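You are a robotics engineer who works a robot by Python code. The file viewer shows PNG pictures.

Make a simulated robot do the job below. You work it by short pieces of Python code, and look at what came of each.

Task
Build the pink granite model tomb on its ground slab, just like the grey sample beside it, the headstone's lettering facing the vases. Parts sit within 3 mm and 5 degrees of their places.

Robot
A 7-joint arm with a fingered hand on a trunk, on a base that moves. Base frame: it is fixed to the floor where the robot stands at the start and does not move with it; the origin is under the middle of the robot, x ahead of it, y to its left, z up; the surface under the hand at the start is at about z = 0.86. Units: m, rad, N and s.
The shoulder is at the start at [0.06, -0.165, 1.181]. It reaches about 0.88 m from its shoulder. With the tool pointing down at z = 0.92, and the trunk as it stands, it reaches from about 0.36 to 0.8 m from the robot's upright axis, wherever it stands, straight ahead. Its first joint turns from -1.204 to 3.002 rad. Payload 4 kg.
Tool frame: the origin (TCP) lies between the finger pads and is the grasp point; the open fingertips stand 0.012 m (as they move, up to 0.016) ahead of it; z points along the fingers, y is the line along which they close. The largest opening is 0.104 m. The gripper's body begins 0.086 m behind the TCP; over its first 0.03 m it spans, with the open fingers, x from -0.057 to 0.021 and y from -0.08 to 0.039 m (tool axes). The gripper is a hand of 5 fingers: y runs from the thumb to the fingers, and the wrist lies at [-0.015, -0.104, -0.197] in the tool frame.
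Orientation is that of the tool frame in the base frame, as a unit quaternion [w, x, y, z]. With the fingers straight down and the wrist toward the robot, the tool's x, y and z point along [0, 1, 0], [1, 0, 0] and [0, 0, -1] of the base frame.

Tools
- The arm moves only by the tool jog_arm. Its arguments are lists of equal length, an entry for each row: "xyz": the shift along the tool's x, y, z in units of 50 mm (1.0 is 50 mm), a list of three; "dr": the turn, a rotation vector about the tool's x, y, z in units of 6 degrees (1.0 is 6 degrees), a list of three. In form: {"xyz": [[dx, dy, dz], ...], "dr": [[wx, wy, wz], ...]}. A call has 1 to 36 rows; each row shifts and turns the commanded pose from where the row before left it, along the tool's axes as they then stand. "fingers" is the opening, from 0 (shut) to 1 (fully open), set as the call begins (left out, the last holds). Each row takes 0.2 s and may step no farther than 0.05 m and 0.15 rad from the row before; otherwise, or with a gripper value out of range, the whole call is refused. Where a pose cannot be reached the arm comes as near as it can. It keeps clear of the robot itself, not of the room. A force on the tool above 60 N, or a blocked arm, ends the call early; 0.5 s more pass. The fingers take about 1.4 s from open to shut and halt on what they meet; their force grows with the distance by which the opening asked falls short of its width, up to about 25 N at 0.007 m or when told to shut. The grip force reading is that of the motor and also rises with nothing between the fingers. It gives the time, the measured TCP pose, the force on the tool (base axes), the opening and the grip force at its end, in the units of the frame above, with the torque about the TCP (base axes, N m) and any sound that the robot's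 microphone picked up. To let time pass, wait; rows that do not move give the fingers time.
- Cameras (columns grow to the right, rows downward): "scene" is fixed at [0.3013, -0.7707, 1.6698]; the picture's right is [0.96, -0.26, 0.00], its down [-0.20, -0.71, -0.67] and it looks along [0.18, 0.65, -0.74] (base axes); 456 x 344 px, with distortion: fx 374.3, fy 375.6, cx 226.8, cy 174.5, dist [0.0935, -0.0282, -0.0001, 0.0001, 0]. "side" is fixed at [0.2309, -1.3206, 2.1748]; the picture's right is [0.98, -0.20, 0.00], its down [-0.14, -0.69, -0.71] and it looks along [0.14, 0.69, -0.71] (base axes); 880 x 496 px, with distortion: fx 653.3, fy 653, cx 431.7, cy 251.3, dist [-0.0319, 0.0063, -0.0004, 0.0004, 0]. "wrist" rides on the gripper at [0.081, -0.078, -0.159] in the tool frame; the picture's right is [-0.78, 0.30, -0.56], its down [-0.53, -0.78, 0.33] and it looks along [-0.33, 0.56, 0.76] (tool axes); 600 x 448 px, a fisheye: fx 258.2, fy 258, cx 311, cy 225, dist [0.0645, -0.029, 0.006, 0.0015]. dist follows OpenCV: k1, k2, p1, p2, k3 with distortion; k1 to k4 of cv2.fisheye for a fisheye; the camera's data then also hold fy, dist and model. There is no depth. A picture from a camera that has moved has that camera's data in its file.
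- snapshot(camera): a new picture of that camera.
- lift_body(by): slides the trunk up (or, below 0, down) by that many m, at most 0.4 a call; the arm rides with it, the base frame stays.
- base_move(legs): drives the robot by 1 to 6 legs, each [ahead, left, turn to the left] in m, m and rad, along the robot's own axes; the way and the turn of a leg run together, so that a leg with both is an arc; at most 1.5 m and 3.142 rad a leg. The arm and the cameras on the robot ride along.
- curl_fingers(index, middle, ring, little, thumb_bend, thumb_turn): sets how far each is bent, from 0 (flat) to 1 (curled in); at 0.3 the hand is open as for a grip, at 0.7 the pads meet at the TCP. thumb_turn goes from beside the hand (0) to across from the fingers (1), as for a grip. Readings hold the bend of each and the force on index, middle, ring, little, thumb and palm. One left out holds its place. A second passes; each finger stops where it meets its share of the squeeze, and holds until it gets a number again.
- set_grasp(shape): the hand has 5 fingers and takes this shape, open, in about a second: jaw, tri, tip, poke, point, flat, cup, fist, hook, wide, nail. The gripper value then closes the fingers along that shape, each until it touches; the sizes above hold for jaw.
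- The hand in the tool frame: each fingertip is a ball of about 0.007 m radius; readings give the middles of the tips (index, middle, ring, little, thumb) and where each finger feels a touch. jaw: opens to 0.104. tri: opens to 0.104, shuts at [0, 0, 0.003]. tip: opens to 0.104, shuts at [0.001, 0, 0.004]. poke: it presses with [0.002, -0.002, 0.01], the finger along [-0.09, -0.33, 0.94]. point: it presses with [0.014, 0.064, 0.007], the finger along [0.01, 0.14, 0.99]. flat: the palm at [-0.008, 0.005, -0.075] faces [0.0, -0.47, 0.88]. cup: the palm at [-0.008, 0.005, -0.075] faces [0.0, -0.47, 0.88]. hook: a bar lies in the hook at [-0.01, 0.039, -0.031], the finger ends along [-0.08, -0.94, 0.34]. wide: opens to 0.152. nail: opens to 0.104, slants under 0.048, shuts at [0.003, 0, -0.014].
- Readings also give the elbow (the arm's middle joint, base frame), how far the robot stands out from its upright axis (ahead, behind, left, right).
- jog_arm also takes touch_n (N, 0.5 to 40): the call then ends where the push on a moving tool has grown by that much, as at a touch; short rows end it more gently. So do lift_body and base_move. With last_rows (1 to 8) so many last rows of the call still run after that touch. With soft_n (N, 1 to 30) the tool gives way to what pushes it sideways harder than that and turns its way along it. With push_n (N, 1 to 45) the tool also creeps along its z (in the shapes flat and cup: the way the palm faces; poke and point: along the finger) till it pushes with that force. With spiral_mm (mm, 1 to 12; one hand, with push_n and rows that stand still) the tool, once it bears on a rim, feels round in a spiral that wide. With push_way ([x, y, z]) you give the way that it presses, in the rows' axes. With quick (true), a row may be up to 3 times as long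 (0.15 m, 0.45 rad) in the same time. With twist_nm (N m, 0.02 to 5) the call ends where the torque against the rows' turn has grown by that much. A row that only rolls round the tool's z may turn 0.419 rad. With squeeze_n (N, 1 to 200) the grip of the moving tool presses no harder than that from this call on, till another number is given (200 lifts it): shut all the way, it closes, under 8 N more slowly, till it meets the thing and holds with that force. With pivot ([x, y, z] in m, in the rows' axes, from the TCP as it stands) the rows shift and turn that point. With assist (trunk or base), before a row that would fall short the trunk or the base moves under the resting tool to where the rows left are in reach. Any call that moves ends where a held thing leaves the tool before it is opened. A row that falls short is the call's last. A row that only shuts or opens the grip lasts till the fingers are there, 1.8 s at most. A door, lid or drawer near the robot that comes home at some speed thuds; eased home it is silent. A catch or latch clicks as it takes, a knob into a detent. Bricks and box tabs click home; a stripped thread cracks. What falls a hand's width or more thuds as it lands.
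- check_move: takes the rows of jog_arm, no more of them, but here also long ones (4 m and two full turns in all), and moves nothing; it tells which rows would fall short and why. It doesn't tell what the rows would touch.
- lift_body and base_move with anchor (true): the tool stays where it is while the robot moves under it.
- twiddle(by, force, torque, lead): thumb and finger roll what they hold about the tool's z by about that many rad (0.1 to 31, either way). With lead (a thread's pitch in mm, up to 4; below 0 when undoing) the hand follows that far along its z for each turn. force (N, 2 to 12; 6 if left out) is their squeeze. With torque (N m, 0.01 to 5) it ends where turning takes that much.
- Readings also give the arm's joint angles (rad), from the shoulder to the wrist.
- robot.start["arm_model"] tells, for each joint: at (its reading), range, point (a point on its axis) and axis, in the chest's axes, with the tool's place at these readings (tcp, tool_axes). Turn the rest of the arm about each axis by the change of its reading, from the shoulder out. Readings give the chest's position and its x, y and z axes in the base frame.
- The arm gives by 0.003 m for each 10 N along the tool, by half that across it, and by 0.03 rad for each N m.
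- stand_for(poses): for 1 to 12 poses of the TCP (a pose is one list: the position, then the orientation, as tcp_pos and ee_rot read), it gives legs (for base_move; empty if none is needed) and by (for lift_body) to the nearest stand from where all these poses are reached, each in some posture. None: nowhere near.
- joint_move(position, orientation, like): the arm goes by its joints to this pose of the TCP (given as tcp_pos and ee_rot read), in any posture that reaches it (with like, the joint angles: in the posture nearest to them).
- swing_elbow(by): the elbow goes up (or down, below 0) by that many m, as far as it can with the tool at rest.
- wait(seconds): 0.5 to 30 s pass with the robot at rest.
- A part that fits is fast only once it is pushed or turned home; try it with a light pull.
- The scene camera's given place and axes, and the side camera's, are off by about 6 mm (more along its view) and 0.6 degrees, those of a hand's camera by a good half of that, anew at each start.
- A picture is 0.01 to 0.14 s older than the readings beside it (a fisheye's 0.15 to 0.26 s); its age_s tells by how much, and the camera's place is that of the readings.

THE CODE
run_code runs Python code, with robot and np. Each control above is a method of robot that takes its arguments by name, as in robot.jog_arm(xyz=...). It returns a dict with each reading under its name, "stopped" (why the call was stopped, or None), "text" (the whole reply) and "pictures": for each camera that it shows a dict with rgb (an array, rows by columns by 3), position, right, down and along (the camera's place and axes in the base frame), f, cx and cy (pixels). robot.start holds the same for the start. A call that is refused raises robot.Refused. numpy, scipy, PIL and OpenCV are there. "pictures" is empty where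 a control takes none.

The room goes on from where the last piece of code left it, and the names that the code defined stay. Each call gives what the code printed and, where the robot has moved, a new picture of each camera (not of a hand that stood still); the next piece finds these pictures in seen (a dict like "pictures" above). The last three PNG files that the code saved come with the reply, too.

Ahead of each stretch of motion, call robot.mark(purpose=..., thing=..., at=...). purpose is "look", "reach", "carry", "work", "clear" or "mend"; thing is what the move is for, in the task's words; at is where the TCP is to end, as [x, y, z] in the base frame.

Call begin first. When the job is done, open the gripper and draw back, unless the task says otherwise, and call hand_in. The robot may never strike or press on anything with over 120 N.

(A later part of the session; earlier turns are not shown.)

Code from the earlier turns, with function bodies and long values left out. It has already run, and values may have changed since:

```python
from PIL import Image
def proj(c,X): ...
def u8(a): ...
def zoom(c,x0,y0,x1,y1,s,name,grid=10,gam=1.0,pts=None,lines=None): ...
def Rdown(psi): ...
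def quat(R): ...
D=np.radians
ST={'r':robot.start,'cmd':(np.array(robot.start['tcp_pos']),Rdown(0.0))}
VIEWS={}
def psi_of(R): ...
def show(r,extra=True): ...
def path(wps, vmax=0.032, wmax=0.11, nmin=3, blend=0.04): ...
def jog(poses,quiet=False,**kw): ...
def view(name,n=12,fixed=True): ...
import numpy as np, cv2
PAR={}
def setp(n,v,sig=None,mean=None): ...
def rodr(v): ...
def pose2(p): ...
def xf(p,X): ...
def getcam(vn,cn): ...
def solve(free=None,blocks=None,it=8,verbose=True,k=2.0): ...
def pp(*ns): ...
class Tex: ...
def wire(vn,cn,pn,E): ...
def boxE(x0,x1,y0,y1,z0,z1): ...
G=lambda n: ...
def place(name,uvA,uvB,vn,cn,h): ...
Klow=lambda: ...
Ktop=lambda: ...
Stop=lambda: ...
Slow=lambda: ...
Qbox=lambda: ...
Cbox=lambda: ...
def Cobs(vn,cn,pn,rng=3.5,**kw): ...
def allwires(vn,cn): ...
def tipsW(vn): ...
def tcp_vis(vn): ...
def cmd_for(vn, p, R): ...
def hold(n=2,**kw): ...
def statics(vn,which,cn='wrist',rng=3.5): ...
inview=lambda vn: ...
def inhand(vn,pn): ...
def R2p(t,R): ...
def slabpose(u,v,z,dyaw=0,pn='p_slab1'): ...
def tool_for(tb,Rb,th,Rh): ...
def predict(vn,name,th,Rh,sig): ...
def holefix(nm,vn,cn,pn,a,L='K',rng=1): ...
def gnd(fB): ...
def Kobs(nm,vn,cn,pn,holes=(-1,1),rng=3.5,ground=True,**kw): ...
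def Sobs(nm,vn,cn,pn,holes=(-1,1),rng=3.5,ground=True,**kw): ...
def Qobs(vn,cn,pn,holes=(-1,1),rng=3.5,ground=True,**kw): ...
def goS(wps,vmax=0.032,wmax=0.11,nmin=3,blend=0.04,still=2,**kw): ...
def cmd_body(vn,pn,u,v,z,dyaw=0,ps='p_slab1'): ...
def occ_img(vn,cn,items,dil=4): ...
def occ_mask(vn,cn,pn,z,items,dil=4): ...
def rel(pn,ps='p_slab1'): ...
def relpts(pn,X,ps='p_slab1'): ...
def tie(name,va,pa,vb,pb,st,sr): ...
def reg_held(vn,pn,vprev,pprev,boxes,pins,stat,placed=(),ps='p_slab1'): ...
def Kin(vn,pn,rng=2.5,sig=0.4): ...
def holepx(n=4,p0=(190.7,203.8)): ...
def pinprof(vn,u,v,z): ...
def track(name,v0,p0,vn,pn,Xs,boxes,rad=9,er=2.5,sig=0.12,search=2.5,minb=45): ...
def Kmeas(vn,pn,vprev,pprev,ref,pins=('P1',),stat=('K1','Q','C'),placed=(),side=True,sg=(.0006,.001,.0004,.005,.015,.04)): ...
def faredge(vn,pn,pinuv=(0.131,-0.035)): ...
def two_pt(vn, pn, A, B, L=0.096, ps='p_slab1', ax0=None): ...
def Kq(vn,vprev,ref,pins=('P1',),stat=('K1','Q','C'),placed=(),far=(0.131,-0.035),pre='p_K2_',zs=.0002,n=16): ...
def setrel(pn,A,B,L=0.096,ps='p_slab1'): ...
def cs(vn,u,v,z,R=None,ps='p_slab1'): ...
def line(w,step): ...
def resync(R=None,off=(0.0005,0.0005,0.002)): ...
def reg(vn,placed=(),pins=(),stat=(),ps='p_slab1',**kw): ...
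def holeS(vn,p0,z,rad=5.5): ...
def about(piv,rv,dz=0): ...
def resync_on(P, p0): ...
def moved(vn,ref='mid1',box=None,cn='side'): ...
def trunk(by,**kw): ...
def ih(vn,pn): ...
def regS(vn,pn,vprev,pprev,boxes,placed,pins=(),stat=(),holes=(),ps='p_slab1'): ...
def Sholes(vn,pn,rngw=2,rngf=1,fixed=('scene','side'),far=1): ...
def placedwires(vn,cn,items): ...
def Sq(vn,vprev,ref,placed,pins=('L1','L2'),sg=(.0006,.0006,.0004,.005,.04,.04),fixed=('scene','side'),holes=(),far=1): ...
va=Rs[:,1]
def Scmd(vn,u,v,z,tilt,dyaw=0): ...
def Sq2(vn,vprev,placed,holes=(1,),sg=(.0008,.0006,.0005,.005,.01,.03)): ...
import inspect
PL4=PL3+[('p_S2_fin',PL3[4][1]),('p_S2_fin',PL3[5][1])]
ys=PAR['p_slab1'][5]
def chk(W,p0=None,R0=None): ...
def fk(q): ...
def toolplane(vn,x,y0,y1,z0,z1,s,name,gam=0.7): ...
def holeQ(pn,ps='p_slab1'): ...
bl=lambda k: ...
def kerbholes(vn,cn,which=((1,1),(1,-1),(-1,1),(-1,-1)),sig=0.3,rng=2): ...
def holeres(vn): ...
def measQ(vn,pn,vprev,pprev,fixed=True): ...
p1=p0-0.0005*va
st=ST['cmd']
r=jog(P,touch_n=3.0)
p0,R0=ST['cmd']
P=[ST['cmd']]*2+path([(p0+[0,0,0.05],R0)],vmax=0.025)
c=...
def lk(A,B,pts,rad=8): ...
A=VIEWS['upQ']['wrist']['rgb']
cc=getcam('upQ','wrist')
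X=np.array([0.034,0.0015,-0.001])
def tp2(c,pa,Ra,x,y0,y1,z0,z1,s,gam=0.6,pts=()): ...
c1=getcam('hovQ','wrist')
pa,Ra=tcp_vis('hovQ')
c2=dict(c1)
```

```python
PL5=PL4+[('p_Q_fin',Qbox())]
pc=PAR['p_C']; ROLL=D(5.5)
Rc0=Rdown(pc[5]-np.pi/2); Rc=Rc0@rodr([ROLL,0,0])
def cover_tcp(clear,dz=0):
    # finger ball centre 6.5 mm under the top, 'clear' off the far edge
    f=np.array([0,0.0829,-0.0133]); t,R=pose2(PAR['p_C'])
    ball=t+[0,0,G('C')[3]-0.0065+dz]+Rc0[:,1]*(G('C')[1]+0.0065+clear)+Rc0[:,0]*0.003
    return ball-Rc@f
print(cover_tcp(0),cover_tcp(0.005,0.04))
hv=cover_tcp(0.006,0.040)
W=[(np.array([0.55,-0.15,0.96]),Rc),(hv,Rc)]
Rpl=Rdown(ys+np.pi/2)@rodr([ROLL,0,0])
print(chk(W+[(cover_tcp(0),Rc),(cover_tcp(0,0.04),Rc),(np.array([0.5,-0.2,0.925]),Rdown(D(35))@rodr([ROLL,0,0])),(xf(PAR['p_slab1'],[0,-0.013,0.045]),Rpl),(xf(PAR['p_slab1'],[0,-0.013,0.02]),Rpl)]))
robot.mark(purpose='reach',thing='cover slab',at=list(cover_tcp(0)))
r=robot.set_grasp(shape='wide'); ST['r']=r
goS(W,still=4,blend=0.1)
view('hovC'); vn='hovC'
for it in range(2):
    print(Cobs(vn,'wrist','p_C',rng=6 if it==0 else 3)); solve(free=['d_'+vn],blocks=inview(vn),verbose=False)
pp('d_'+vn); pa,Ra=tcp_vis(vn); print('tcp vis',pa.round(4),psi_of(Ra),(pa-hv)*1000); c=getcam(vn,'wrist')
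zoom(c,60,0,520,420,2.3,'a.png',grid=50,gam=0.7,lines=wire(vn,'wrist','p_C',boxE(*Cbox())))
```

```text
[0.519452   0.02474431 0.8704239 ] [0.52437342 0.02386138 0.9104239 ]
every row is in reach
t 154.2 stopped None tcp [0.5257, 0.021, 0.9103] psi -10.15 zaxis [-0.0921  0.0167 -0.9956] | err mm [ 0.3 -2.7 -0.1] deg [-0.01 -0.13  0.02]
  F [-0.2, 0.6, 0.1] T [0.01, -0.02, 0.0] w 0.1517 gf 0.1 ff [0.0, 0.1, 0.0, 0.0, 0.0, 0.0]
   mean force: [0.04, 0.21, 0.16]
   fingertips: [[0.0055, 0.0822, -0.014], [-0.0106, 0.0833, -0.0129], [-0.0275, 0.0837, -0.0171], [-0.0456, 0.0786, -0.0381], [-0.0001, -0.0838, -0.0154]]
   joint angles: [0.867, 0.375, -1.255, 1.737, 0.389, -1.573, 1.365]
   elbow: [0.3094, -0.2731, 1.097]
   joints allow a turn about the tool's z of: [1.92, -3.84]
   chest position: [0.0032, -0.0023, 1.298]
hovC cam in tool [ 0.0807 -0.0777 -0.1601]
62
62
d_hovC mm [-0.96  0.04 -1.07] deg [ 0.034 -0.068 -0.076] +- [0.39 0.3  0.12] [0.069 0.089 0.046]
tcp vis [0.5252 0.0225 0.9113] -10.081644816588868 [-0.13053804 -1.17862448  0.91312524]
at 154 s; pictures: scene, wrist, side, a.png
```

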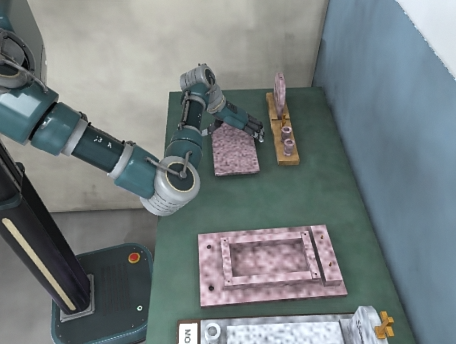

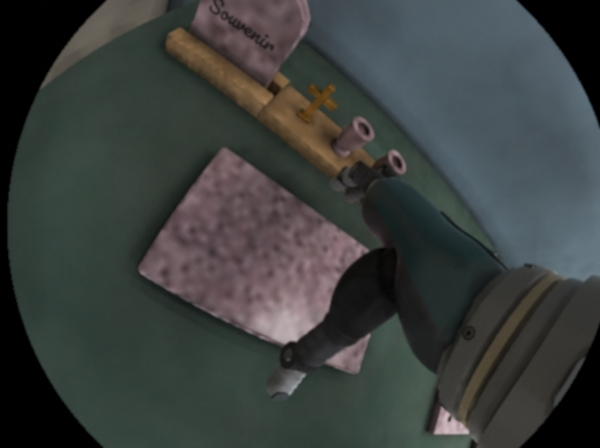

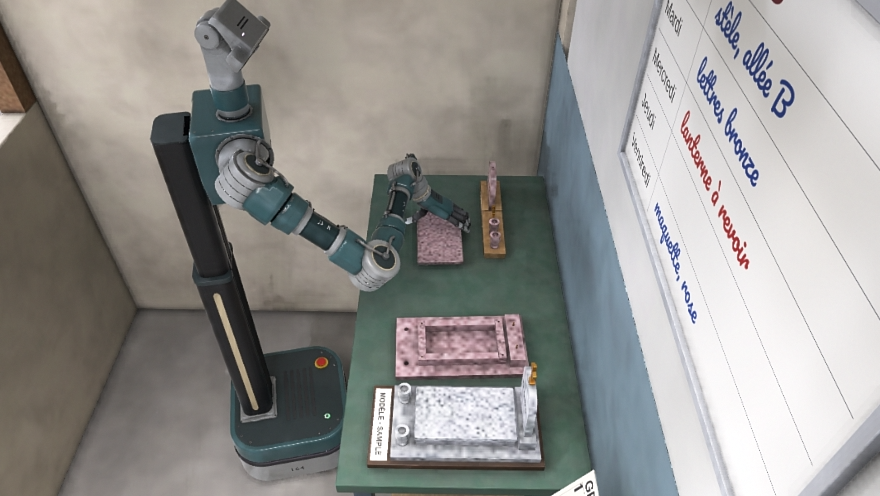

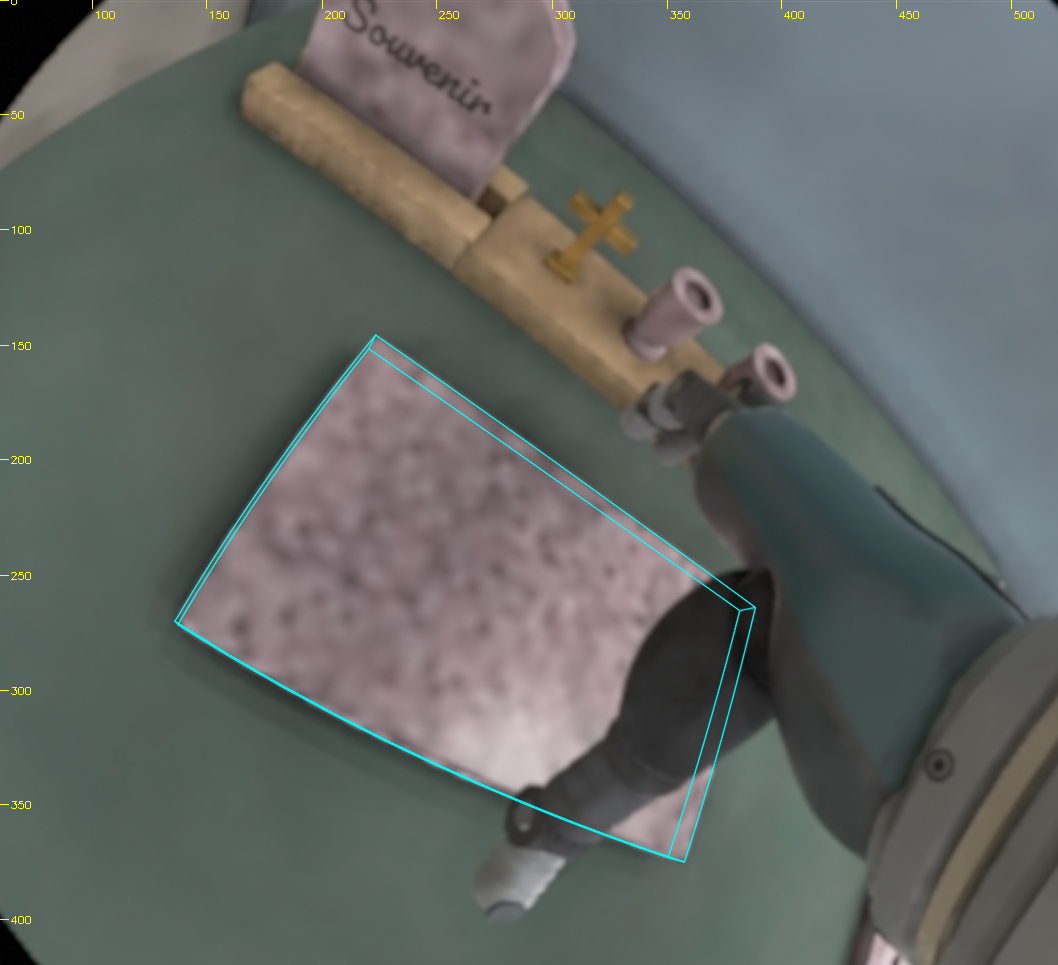

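```python
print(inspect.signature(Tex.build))
w1=cmd_for(vn,cover_tcp(0.005,0.009),Rc); w2=cmd_for(vn,cover_tcp(0.0005,0.0),Rc)
st=ST['cmd']; P=path([w1,w2],vmax=0.012,blend=0.008)
r=jog(P+[P[-1]]*2)
view('lowC'); vn='lowC'
for it in range(2):
    print(Cobs(vn,'wrist','p_C',rng=4 if it==0 else 3)); solve(free=['d_'+vn],blocks=inview(vn),verbose=False)
pp('d_'+vn); pa,Ra=tcp_vis(vn); print('tcp vis',pa.round(4),psi_of(Ra),(pa-cover_tcp(0))*1000); c=getcam(vn,'wrist')
print('tips in cover frame',((pa+np.array(r['fingertips'])@Ra.T-pose2(PAR['p_C'])[0])@pose2(PAR['p_C'])[1]*1000).round(1))
zoom(c,200,100,450,420,3,'a.png',grid=50,gam=0.7,lines=wire(vn,'wrist','p_C',boxE(*Cbox())))
```

```text
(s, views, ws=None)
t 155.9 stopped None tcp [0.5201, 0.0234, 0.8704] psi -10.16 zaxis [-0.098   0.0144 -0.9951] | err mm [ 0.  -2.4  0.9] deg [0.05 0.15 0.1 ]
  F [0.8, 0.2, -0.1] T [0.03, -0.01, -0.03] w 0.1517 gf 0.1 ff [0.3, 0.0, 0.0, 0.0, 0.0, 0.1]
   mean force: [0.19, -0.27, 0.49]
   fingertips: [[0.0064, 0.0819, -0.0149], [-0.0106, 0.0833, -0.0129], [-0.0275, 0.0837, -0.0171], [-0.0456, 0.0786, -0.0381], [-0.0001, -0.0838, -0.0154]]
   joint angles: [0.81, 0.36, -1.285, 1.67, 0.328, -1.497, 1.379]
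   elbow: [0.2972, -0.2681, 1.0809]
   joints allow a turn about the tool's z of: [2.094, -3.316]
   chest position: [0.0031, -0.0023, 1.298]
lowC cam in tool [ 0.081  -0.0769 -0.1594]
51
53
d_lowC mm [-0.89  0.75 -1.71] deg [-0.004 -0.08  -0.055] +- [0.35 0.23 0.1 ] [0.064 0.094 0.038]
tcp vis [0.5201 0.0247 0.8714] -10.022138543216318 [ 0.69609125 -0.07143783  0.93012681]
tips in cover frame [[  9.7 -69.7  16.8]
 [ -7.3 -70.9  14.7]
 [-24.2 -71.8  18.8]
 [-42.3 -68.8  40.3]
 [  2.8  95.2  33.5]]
at 156 s; pictures: scene, wrist, side, a.png
```

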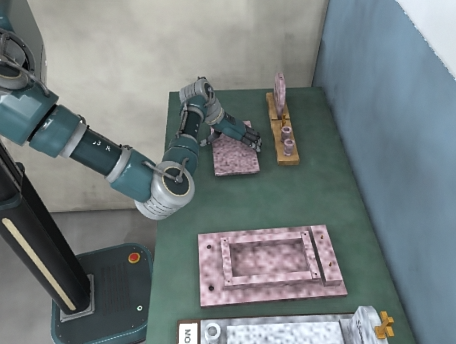

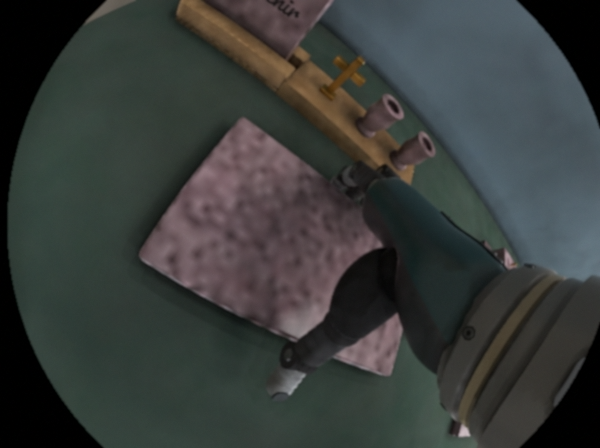

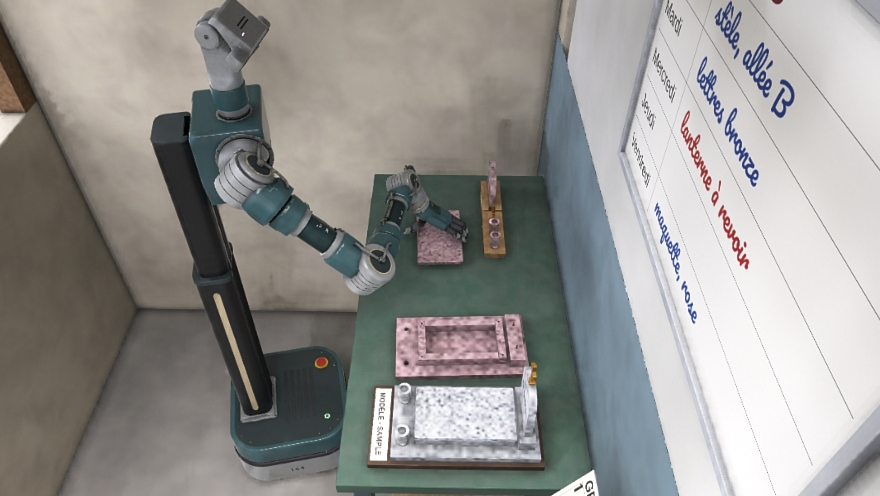

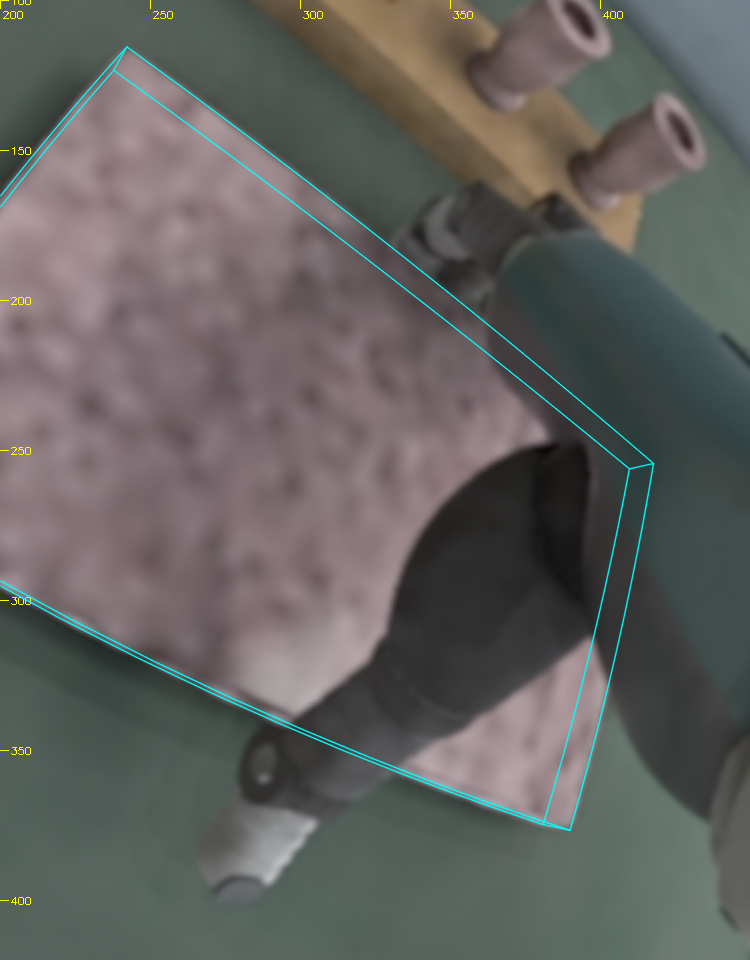

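```python
r=robot.curl_fingers(thumb_bend=0.43); ST['r']=r; show(r); print(r['bend'],r['text'][:300])
```

```text
t 157.2 stopped None tcp [0.52, 0.0231, 0.8701] psi -10.25 zaxis [-0.0993  0.016  -0.9949] | err mm [-0.1 -2.7  0.6] deg [0.14 0.23 0.  ]
  F [-1.4, 1.3, 1.6] T [0.0, 0.03, -0.1] w 0.1307 gf 2.0 ff [0.6, 0.1, 0.0, 0.0, 2.9, 0.0]
   mean force: [-0.88, 0.54, 0.63]
   fingertips: [[0.0056, 0.0823, -0.0153], [-0.0106, 0.0833, -0.0129], [-0.0275, 0.0837, -0.0171], [-0.0456, 0.0786, -0.0381], [-0.0182, -0.0595, -0.0025]]
   touch: [[0.0072, 0.0755, -0.018], -, -, -, [-0.0169, -0.0523, -0.0041]]
   joint angles: [0.81, 0.358, -1.285, 1.669, 0.33, -1.503, 1.381]
   elbow: [0.2983, -0.2655, 1.0794]
   chest position: [0.0039, -0.0016, 1.2995]
[0.14, 0.16, 0.12, 0.0, 0.16, 1.0] time_s: 157.2
tcp_pos: [0.52, 0.0231, 0.8701]
ee_rot: [-0.038, 0.766, 0.64, -0.033]
contact_force: [-1.4, 1.3, 1.6]
mean force: [-0.88, 0.54, 0.63]
torque: [0.0, 0.03, -0.1]
gripper_width: 0.1307
grip_force: 2.0
shape: fingers
bend: [0.14, 0.16, 0.12, 0.0, 0.16, 1.0]
finger forces: [0.6, 0.1, 0.0, 0
at 157 s; pictures: scene, wrist, side
```

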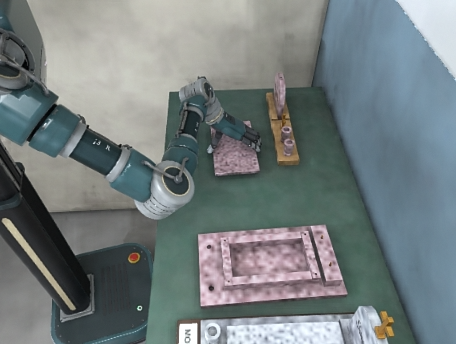

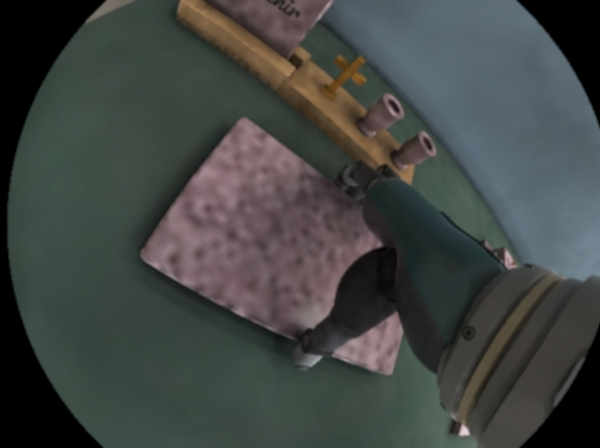

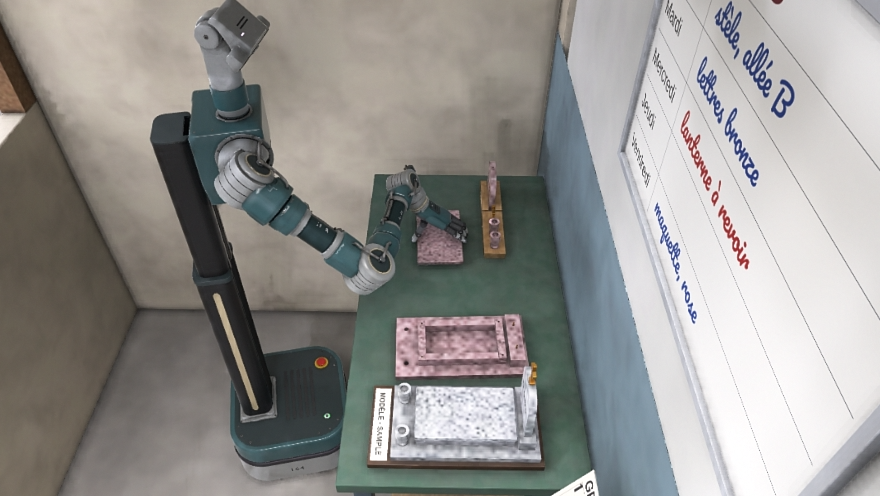

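```python
r=robot.wait(seconds=0.8); ST['r']=r; show(r); print(r['bend'])
view('grC'); vn='grC'
c=getcam(vn,'wrist')
zoom(c,200,100,450,420,3,'a.png',grid=50,gam=0.7,lines=wire(vn,'wrist','p_C',boxE(*Cbox())))
```

```text
t 158.0 stopped None tcp [0.5201, 0.0227, 0.8702] psi -10.16 zaxis [-0.0965  0.0157 -0.9952] | err mm [ 0.  -3.1  0.7] deg [0.12 0.06 0.09]
  F [-2.8, 1.2, 1.6] T [0.0, 0.02, -0.03] w 0.1304 gf 2.0 ff [0.8, 0.0, 0.1, 0.1, 2.8, 0.1]
   mean force: [-2.07, 1.37, 1.1]
   fingertips: [[0.0055, 0.083, -0.0135], [-0.0106, 0.0833, -0.0129], [-0.0275, 0.0837, -0.0171], [-0.0456, 0.0786, -0.0381], [-0.0181, -0.06, -0.0022]]
   touch: [[0.0061, 0.0751, -0.0179], -, -, -, [-0.0155, -0.0519, -0.0058]]
   joint angles: [0.812, 0.36, -1.285, 1.67, 0.33, -1.501, 1.379]
   elbow: [0.2998, -0.2686, 1.0762]
   chest position: [0.0039, -0.0017, 1.2995]
[0.14, 0.16, 0.12, 0.0, 0.24, 1.0]
grC cam in tool [ 0.0841 -0.0778 -0.1601]
at 158 s; pictures: scene, wrist, side, a.png
```

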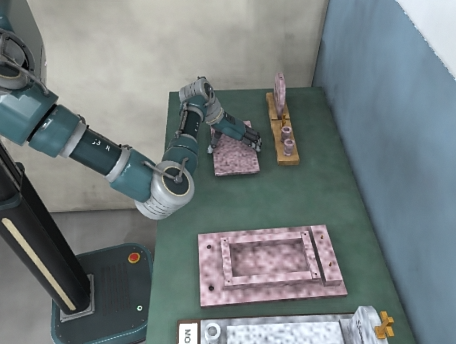

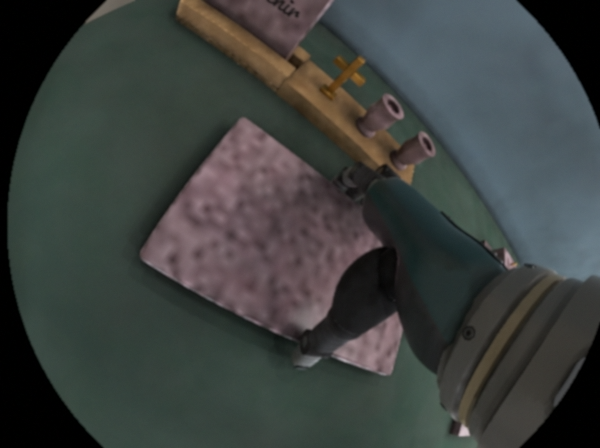

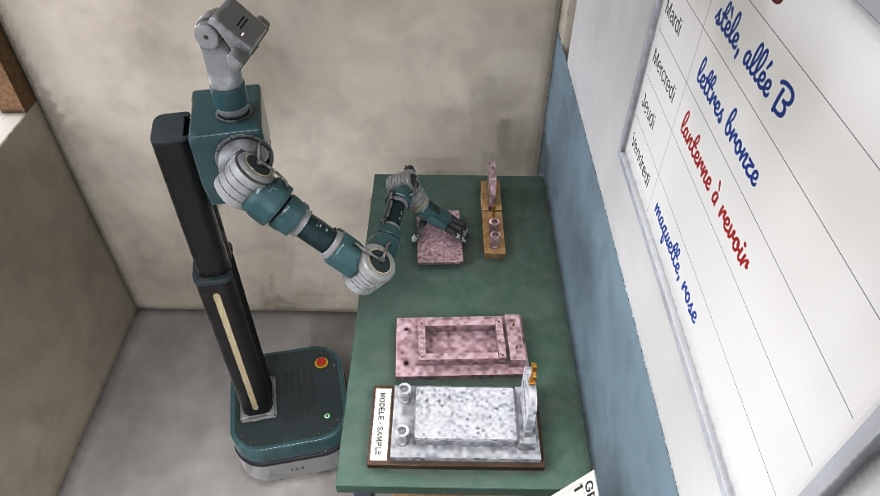

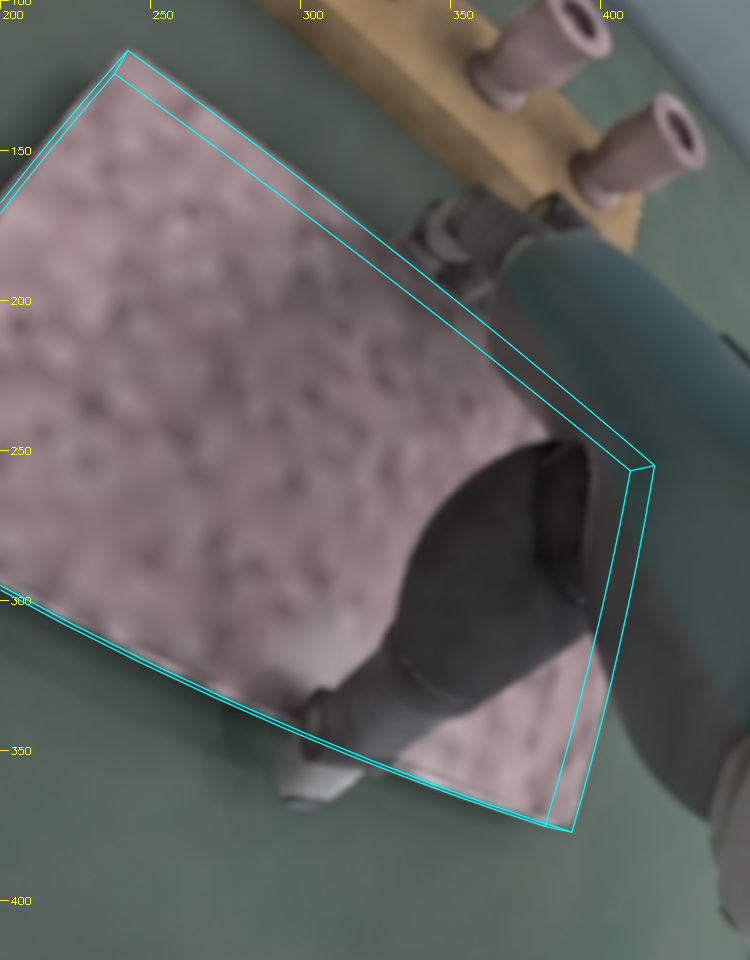

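```python
r=robot.curl_fingers(index=0.45,middle=0.45,ring=0.45,thumb_bend=0.45,thumb_turn=0.97); ST['r']=r; show(r); print(r['bend'])
r=robot.wait(seconds=0.5); ST['r']=r; show(r); print(r['bend'])
view('grC'); vn='grC'
c=getcam(vn,'wrist')
zoom(c,200,100,450,420,3,'a.png',grid=50,gam=0.7,lines=wire(vn,'wrist','p_C',boxE(*Cbox())))
```

```text
t 159.0 stopped None tcp [0.5246, 0.022, 0.8723] psi -10.00 zaxis [-0.087   0.0104 -0.9961] | err mm [ 4.5 -3.8  2.8] deg [-0.16 -0.48  0.26]
  F [4.6, -0.5, 2.5] T [-0.05, -0.18, 0.05] w 0.1285 gf 10.9 ff [1.2, 3.7, 9.1, 0.1, 7.9, 0.1]
   mean force: [1.52, -1.02, 2.49]
   fingertips: [[0.0084, 0.0796, -0.0095], [-0.011, 0.0775, -0.0063], [-0.0305, 0.0755, -0.0102], [-0.0456, 0.0786, -0.0381], [-0.0085, -0.0634, -0.0021]]
   touch: [[0.008, 0.0711, -0.0152], [-0.0108, 0.0712, -0.0065], [-0.0307, 0.071, -0.0109], -, [-0.009, -0.0568, -0.0039]]
   joint angles: [0.815, 0.363, -1.285, 1.672, 0.323, -1.497, 1.375]
   elbow: [0.2986, -0.2675, 1.0796]
   chest position: [0.0042, -0.0015, 1.299]
[0.17, 0.2, 0.19, 0.0, 0.03, 1.0]
t 159.5 stopped None tcp [0.5245, 0.0219, 0.8722] psi -10.17 zaxis [-0.087   0.0106 -0.9962] | err mm [ 4.4 -3.9  2.7] deg [-0.17 -0.48  0.1 ]
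  F [4.8, 0.3, 1.7] T [-0.11, -0.12, 0.12] w 0.1281 gf 11.5 ff [1.1, 4.0, 9.6, 0.0, 8.4, 0.1]
   mean force: [5.32, -0.29, 2.11]
   fingertips: [[0.0084, 0.0796, -0.0095], [-0.0104, 0.076, -0.0058], [-0.0305, 0.0755, -0.0102], [-0.0456, 0.0786, -0.0381], [-0.0082, -0.0624, -0.0024]]
   touch: [[0.0075, 0.071, -0.0147], [-0.0112, 0.071, -0.0059], [-0.0308, 0.0708, -0.0112], -, [-0.0089, -0.0566, -0.0039]]
   joint angles: [0.815, 0.363, -1.285, 1.672, 0.323, -1.499, 1.377]
   elbow: [0.2986, -0.2675, 1.0796]
   chest position: [0.0043, -0.0015, 1.299]
[0.17, 0.2, 0.19, 0.0, 0.02, 1.0]
grC cam in tool [ 0.0815 -0.0782 -0.1593]
at 160 s; pictures: scene, wrist, side, a.png
```

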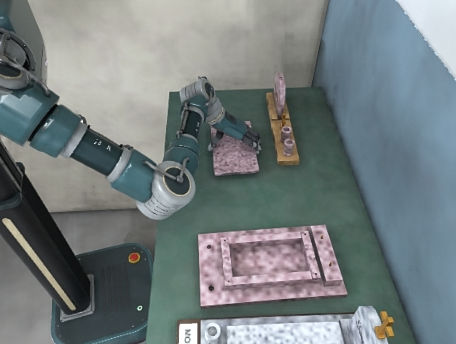

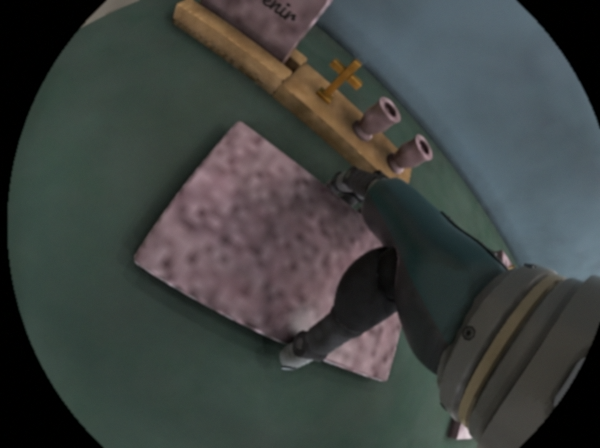

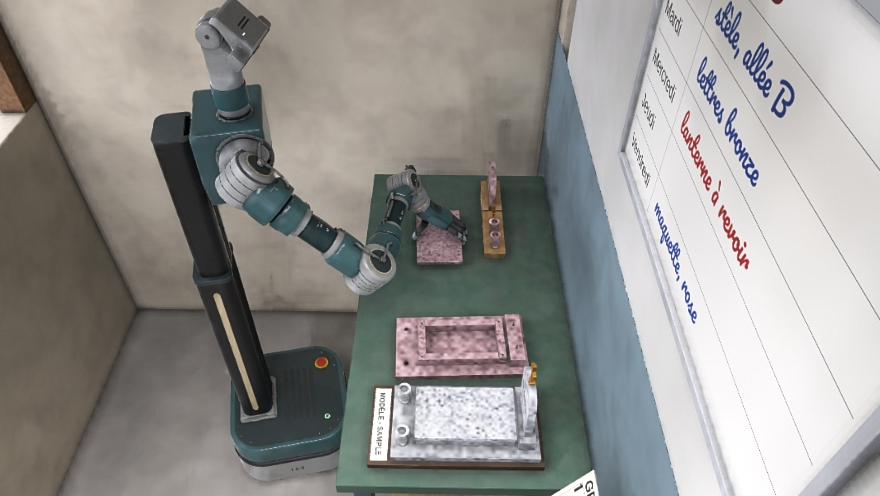

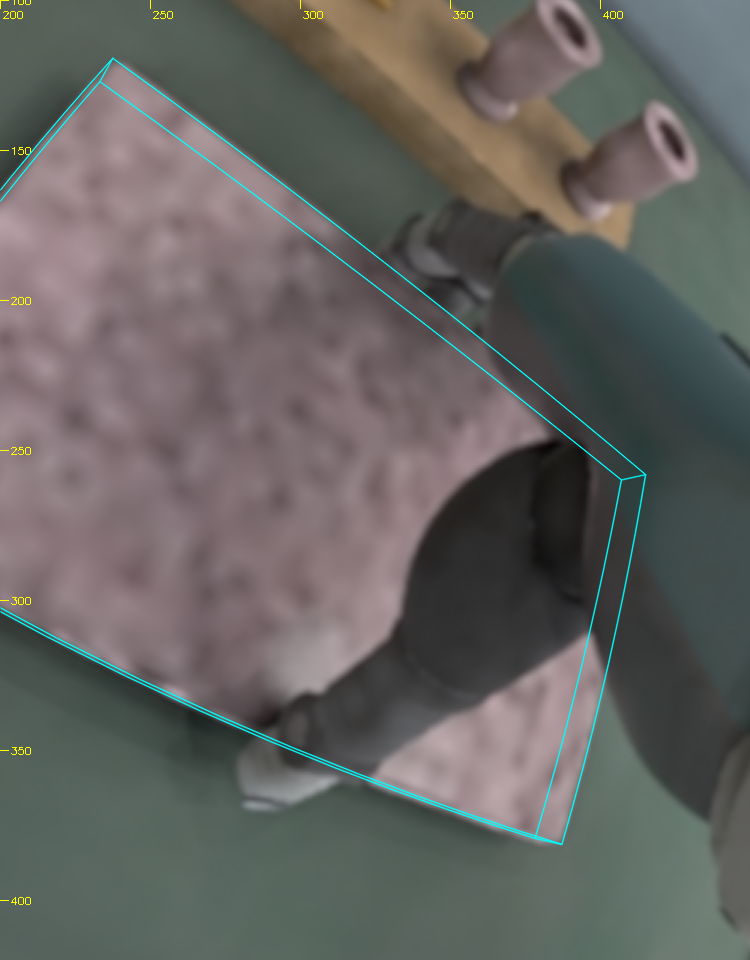

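```python
ROLL=D(3.0); Rc=Rc0@rodr([ROLL,0,0])
t,R=pose2(PAR['p_C'])
pg=t+[0,0,G('C')[3]-0.0085]+Rc0[:,1]*(-0.0079)+Rc0[:,0]*0.003
w=cmd_for('lowC',pg,Rc); print((w[0]-ST['cmd'][0])*1000)
robot.mark(purpose='mend',thing='cover slab',at=list(pg))
P=[ST['cmd']]+line(w,0.003)+[w]*3
r=jog(P,fingers=1.0); print(r['shape'],r['bend'])
view('lowC2'); vn='lowC2'
for it in range(2):
    print(Cobs(vn,'wrist','p_C',rng=4 if it==0 else 3)); solve(free=['d_'+vn],blocks=inview(vn),verbose=False)
pp('d_'+vn); pa,Ra=tcp_vis(vn); print('tcp vis',pa.round(4),psi_of(Ra),(pa-pg)*1000); c=getcam(vn,'wrist')
print('tips in cover frame',((pa+np.array(r['fingertips'])@Ra.T-pose2(PAR['p_C'])[0])@pose2(PAR['p_C'])[1]*1000).round(1))
zoom(c,200,100,450,420,3,'a.png',grid=50,gam=0.7,lines=wire(vn,'wrist','p_C',boxE(*Cbox())))
```

```text
[ 5.27225754 -0.99931487  2.36302975]
t 161.0 stopped None tcp [0.5257, 0.0221, 0.873] psi -9.90 zaxis [-0.0543  0.0118 -0.9985] | err mm [ 0.4 -2.7  1.1] deg [0.29 0.22 0.49]
  F [0.8, -0.5, -0.2] T [-0.03, -0.04, 0.01] w 0.1514 gf 0.1 ff [0.0, 0.0, 0.0, 0.0, 0.0, 0.1]
   mean force: [0.05, -0.14, 0.18]
   fingertips: [[0.0063, 0.0827, -0.0149], [-0.0101, 0.0833, -0.0132], [-0.0288, 0.0837, -0.0164], [-0.0462, 0.078, -0.0398], [-0.0015, -0.0827, -0.015]]
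   joint angles: [0.81, 0.367, -1.293, 1.682, 0.288, -1.489, 1.391]
   elbow: [0.2973, -0.2689, 1.0785]
   joints allow a turn about the tool's z of: [1.92, -3.84]
   chest position: [0.0031, -0.0019, 1.2987]
wide [0.14, 0.16, 0.13, 0.0, 0.0, 1.0]
lowC2 cam in tool [ 0.082  -0.079  -0.1605]
55
60
d_lowC2 mm [0.73 0.92 1.25] deg [ 0.566 -0.133 -0.837] +- [0.35 0.22 0.09] [0.061 0.09  0.038]
tcp vis [0.5264 0.0222 0.8739] -9.021016826720546 [ 0.99481632 -1.4597638   0.21126743]
tips in cover frame [[  9.7 -76.6  22.9]
 [ -6.7 -77.4  21.2]
 [-25.4 -78.4  24.4]
 [-42.9 -74.3  48. ]
 [ -1.4  88.4  32. ]]
at 161 s; pictures: scene, wrist, side, a.png
```

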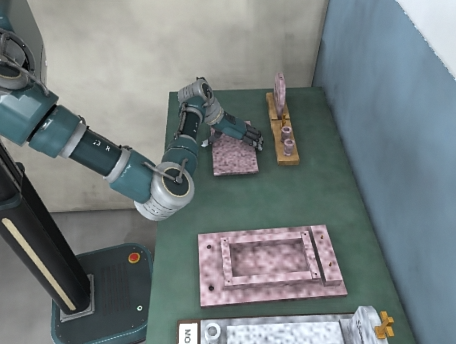

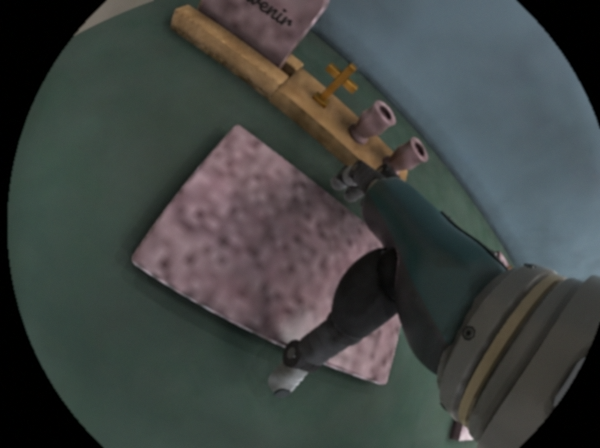

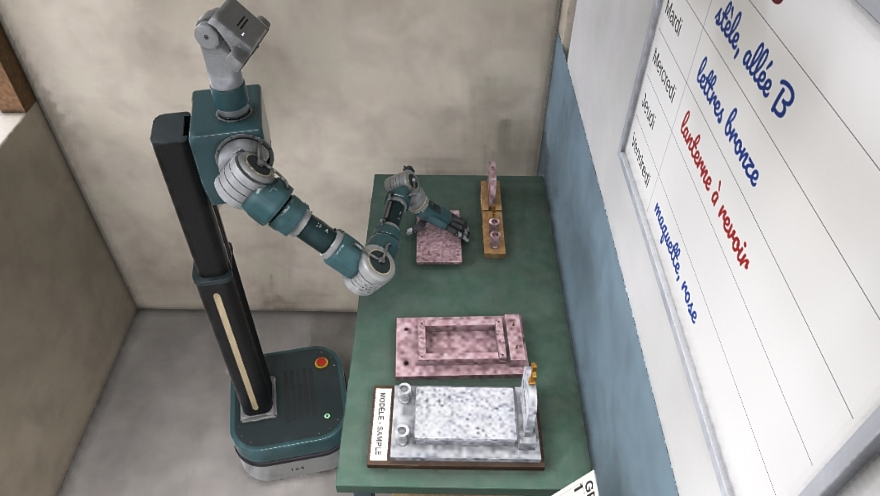

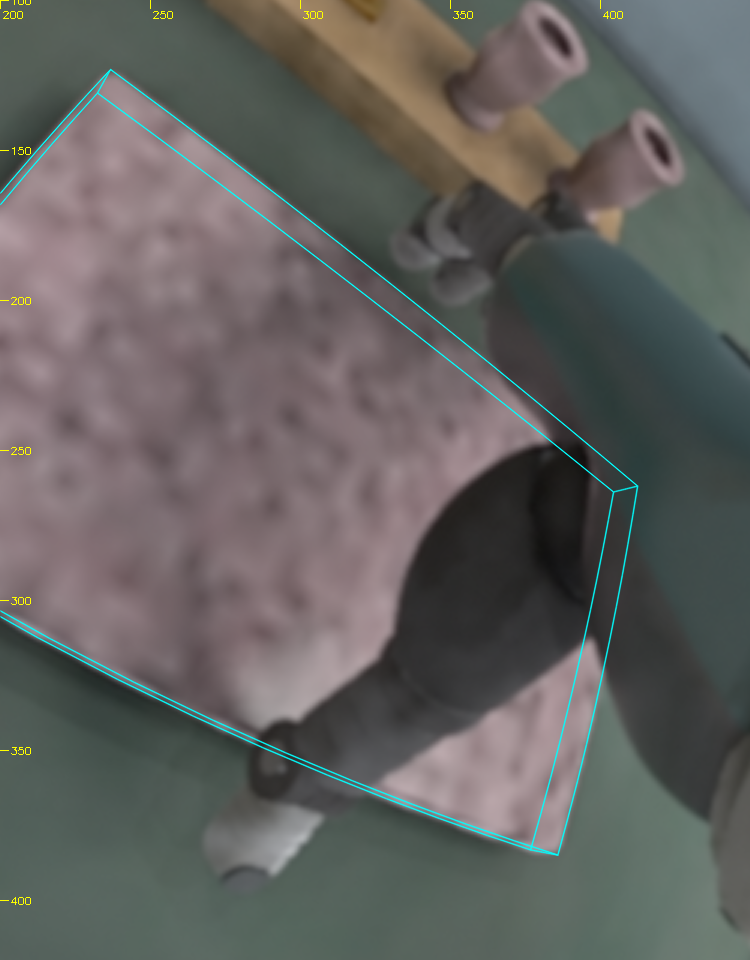

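```python
r=hold(3,fingers=0.70); print(r['bend'])
r=robot.wait(seconds=0.5); ST['r']=r; show(r); print(r['bend'])
view('grC'); vn='grC'
c=getcam(vn,'wrist')
zoom(c,200,100,450,420,3,'a.png',grid=50,gam=0.7)
```

```text
t 162.7 stopped None tcp [0.5296, 0.0208, 0.8784] psi -10.06 zaxis [-0.0443  0.0124 -0.9989] | err mm [ 4.3 -4.   6.5] deg [ 0.31 -0.35  0.33]
  F [4.5, -1.4, 6.8] T [0.06, -0.07, -0.03] w 0.1166 gf 24.6 ff [15.6, 7.7, 1.8, 0.0, 17.9, 0.0]
   mean force: [3.53, -0.99, 3.09]
   fingertips: [[0.0059, 0.0692, -0.0026], [-0.0118, 0.0668, 0.0005], [-0.0286, 0.0672, -0.0051], [-0.0433, 0.0551, -0.019], [0.0009, -0.0687, -0.0036]]
   touch: [[0.0073, 0.063, -0.0058], [-0.0108, 0.0637, 0.0], [-0.0283, 0.062, -0.0041], -, [0.0015, -0.0654, 0.0008]]
   joint angles: [0.813, 0.368, -1.29, 1.686, 0.284, -1.491, 1.391]
   elbow: [0.2953, -0.2685, 1.0821]
   joints allow a turn about the tool's z of: [1.92, -3.84]
   chest position: [0.0031, -0.0023, 1.2988]
[0.24, 0.25, 0.25, 0.33, 0.0, 0.97]
t 163.2 stopped None tcp [0.5296, 0.0209, 0.8786] psi -10.13 zaxis [-0.0469  0.0155 -0.9988] | err mm [ 4.3 -3.9  6.7] deg [ 0.48 -0.2   0.25]
  F [5.4, -2.3, 7.7] T [0.08, 0.06, -0.02] w 0.1157 gf 25.4 ff [15.5, 7.9, 2.2, 0.0, 18.6, 0.0]
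   mean force: [4.71, -1.31, 7.06]
   fingertips: [[0.0059, 0.0692, -0.0026], [-0.011, 0.0672, -0.0002], [-0.0286, 0.0672, -0.0051], [-0.0433, 0.0551, -0.019], [0.0009, -0.0687, -0.0036]]
   touch: [[0.0072, 0.0633, -0.0062], [-0.0117, 0.0631, 0.0002], [-0.0282, 0.0619, -0.0047], -, [0.0015, -0.0652, 0.0002]]
   joint angles: [0.815, 0.368, -1.288, 1.686, 0.288, -1.491, 1.391]
   elbow: [0.3004, -0.268, 1.0804]
   chest position: [0.003, -0.0023, 1.2988]
[0.24, 0.25, 0.25, 0.33, 0.05, 0.97]
grC cam in tool [ 0.0822 -0.08   -0.1587]
at 163 s; pictures: scene, wrist, side, a.png
```

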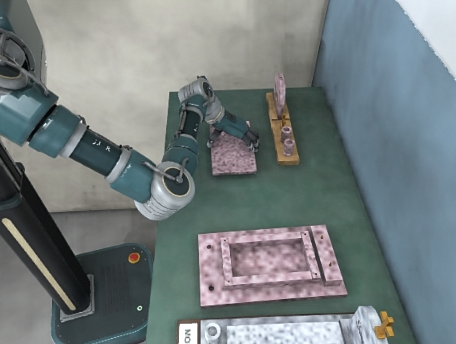

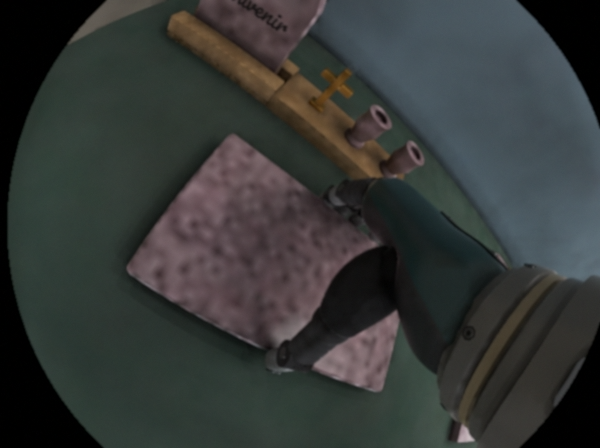

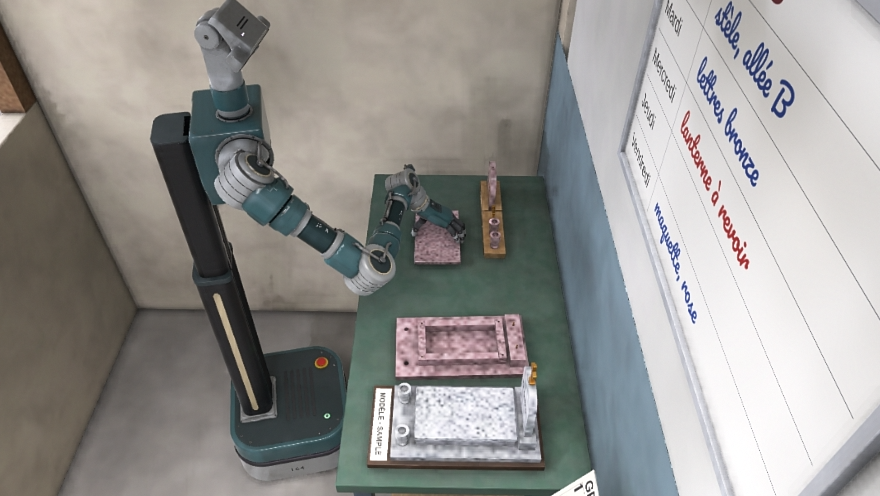

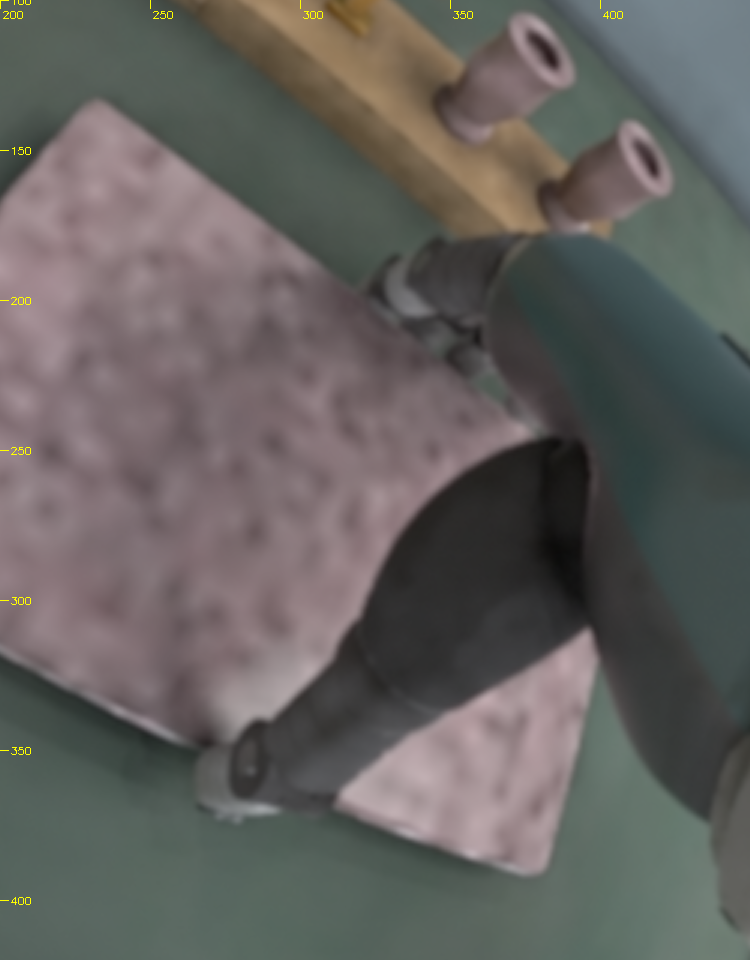

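```python
vn='grC'
setp('p_C2',PAR['p_C']+[-0.004,0,0,0,0,0],[.01,.01,.0002,.002,.002,.05])
for it in range(3):
    print(Cobs(vn,'wrist','p_C2',rng=6 if it==0 else 3),[Cobs(vn,cn,'p_C2',rng=2.5) for cn in('scene','side')]); solve(free=['d_'+vn,'p_C2'],blocks=inview(vn),verbose=False)
pp('d_'+vn); pp('p_C2'); pp('p_C'); pa,Ra=tcp_vis(vn); c=getcam(vn,'wrist'); ih(vn,'p_C2')
t,R=pose2(PAR['p_C2'])
print('tips in cover frame',((pa+np.array(r['fingertips'])@Ra.T-t)@R*1000).round(1))
print('touch in cover frame',((pa+np.array([x for x in r['touch'] if x])@Ra.T-t)@R*1000).round(1))
zoom(c,100,100,450,420,2.8,'a.png',grid=50,gam=0.7,lines=wire(vn,'wrist','p_C2',boxE(*Cbox())))
Image.fromarray(tp2(c,pa,Ra,9,-100,-10,-80,20,6,pts=[(-68.7,-3.6)])).save('b.png')
```

```text
56 [34, 35]
55 [36, 36]
55 [36, 36]
d_grC mm [-0.36 -0.31  0.09] deg [ 0.022  0.017 -0.001] +- [0.48 0.38 0.21] [0.083 0.096 0.079]
p_C2 mm [527.78  21.06 861.51] deg [2.6000e-02 1.3000e-02 7.8386e+01] +- [0.16 0.44 0.19] [0.101 0.088 0.076]
p_C mm [532.67  19.33 861.4 ] deg [ 1.0000e-03 -1.0000e-03  7.9829e+01] +- [1.28 1.05 1.23] [0.006 0.006 0.108]
inhand [-2.16  0.69 16.63] [1.64 0.36 2.82]
tips in cover frame [[  9.9 -69.1  15.9]
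 [ -7.  -67.5  13.5]
 [-24.7 -68.2  18.2]
 [-39.8 -57.2  32.6]
 [  0.9  68.4  23.6]]
touch in cover frame [[ 11.  -63.4  19.8]
 [ -7.9 -63.4  13.3]
 [-24.4 -62.9  18.1]
 [  1.7  65.1  19.7]]
at 163 s; pictures: a.png, b.png
```

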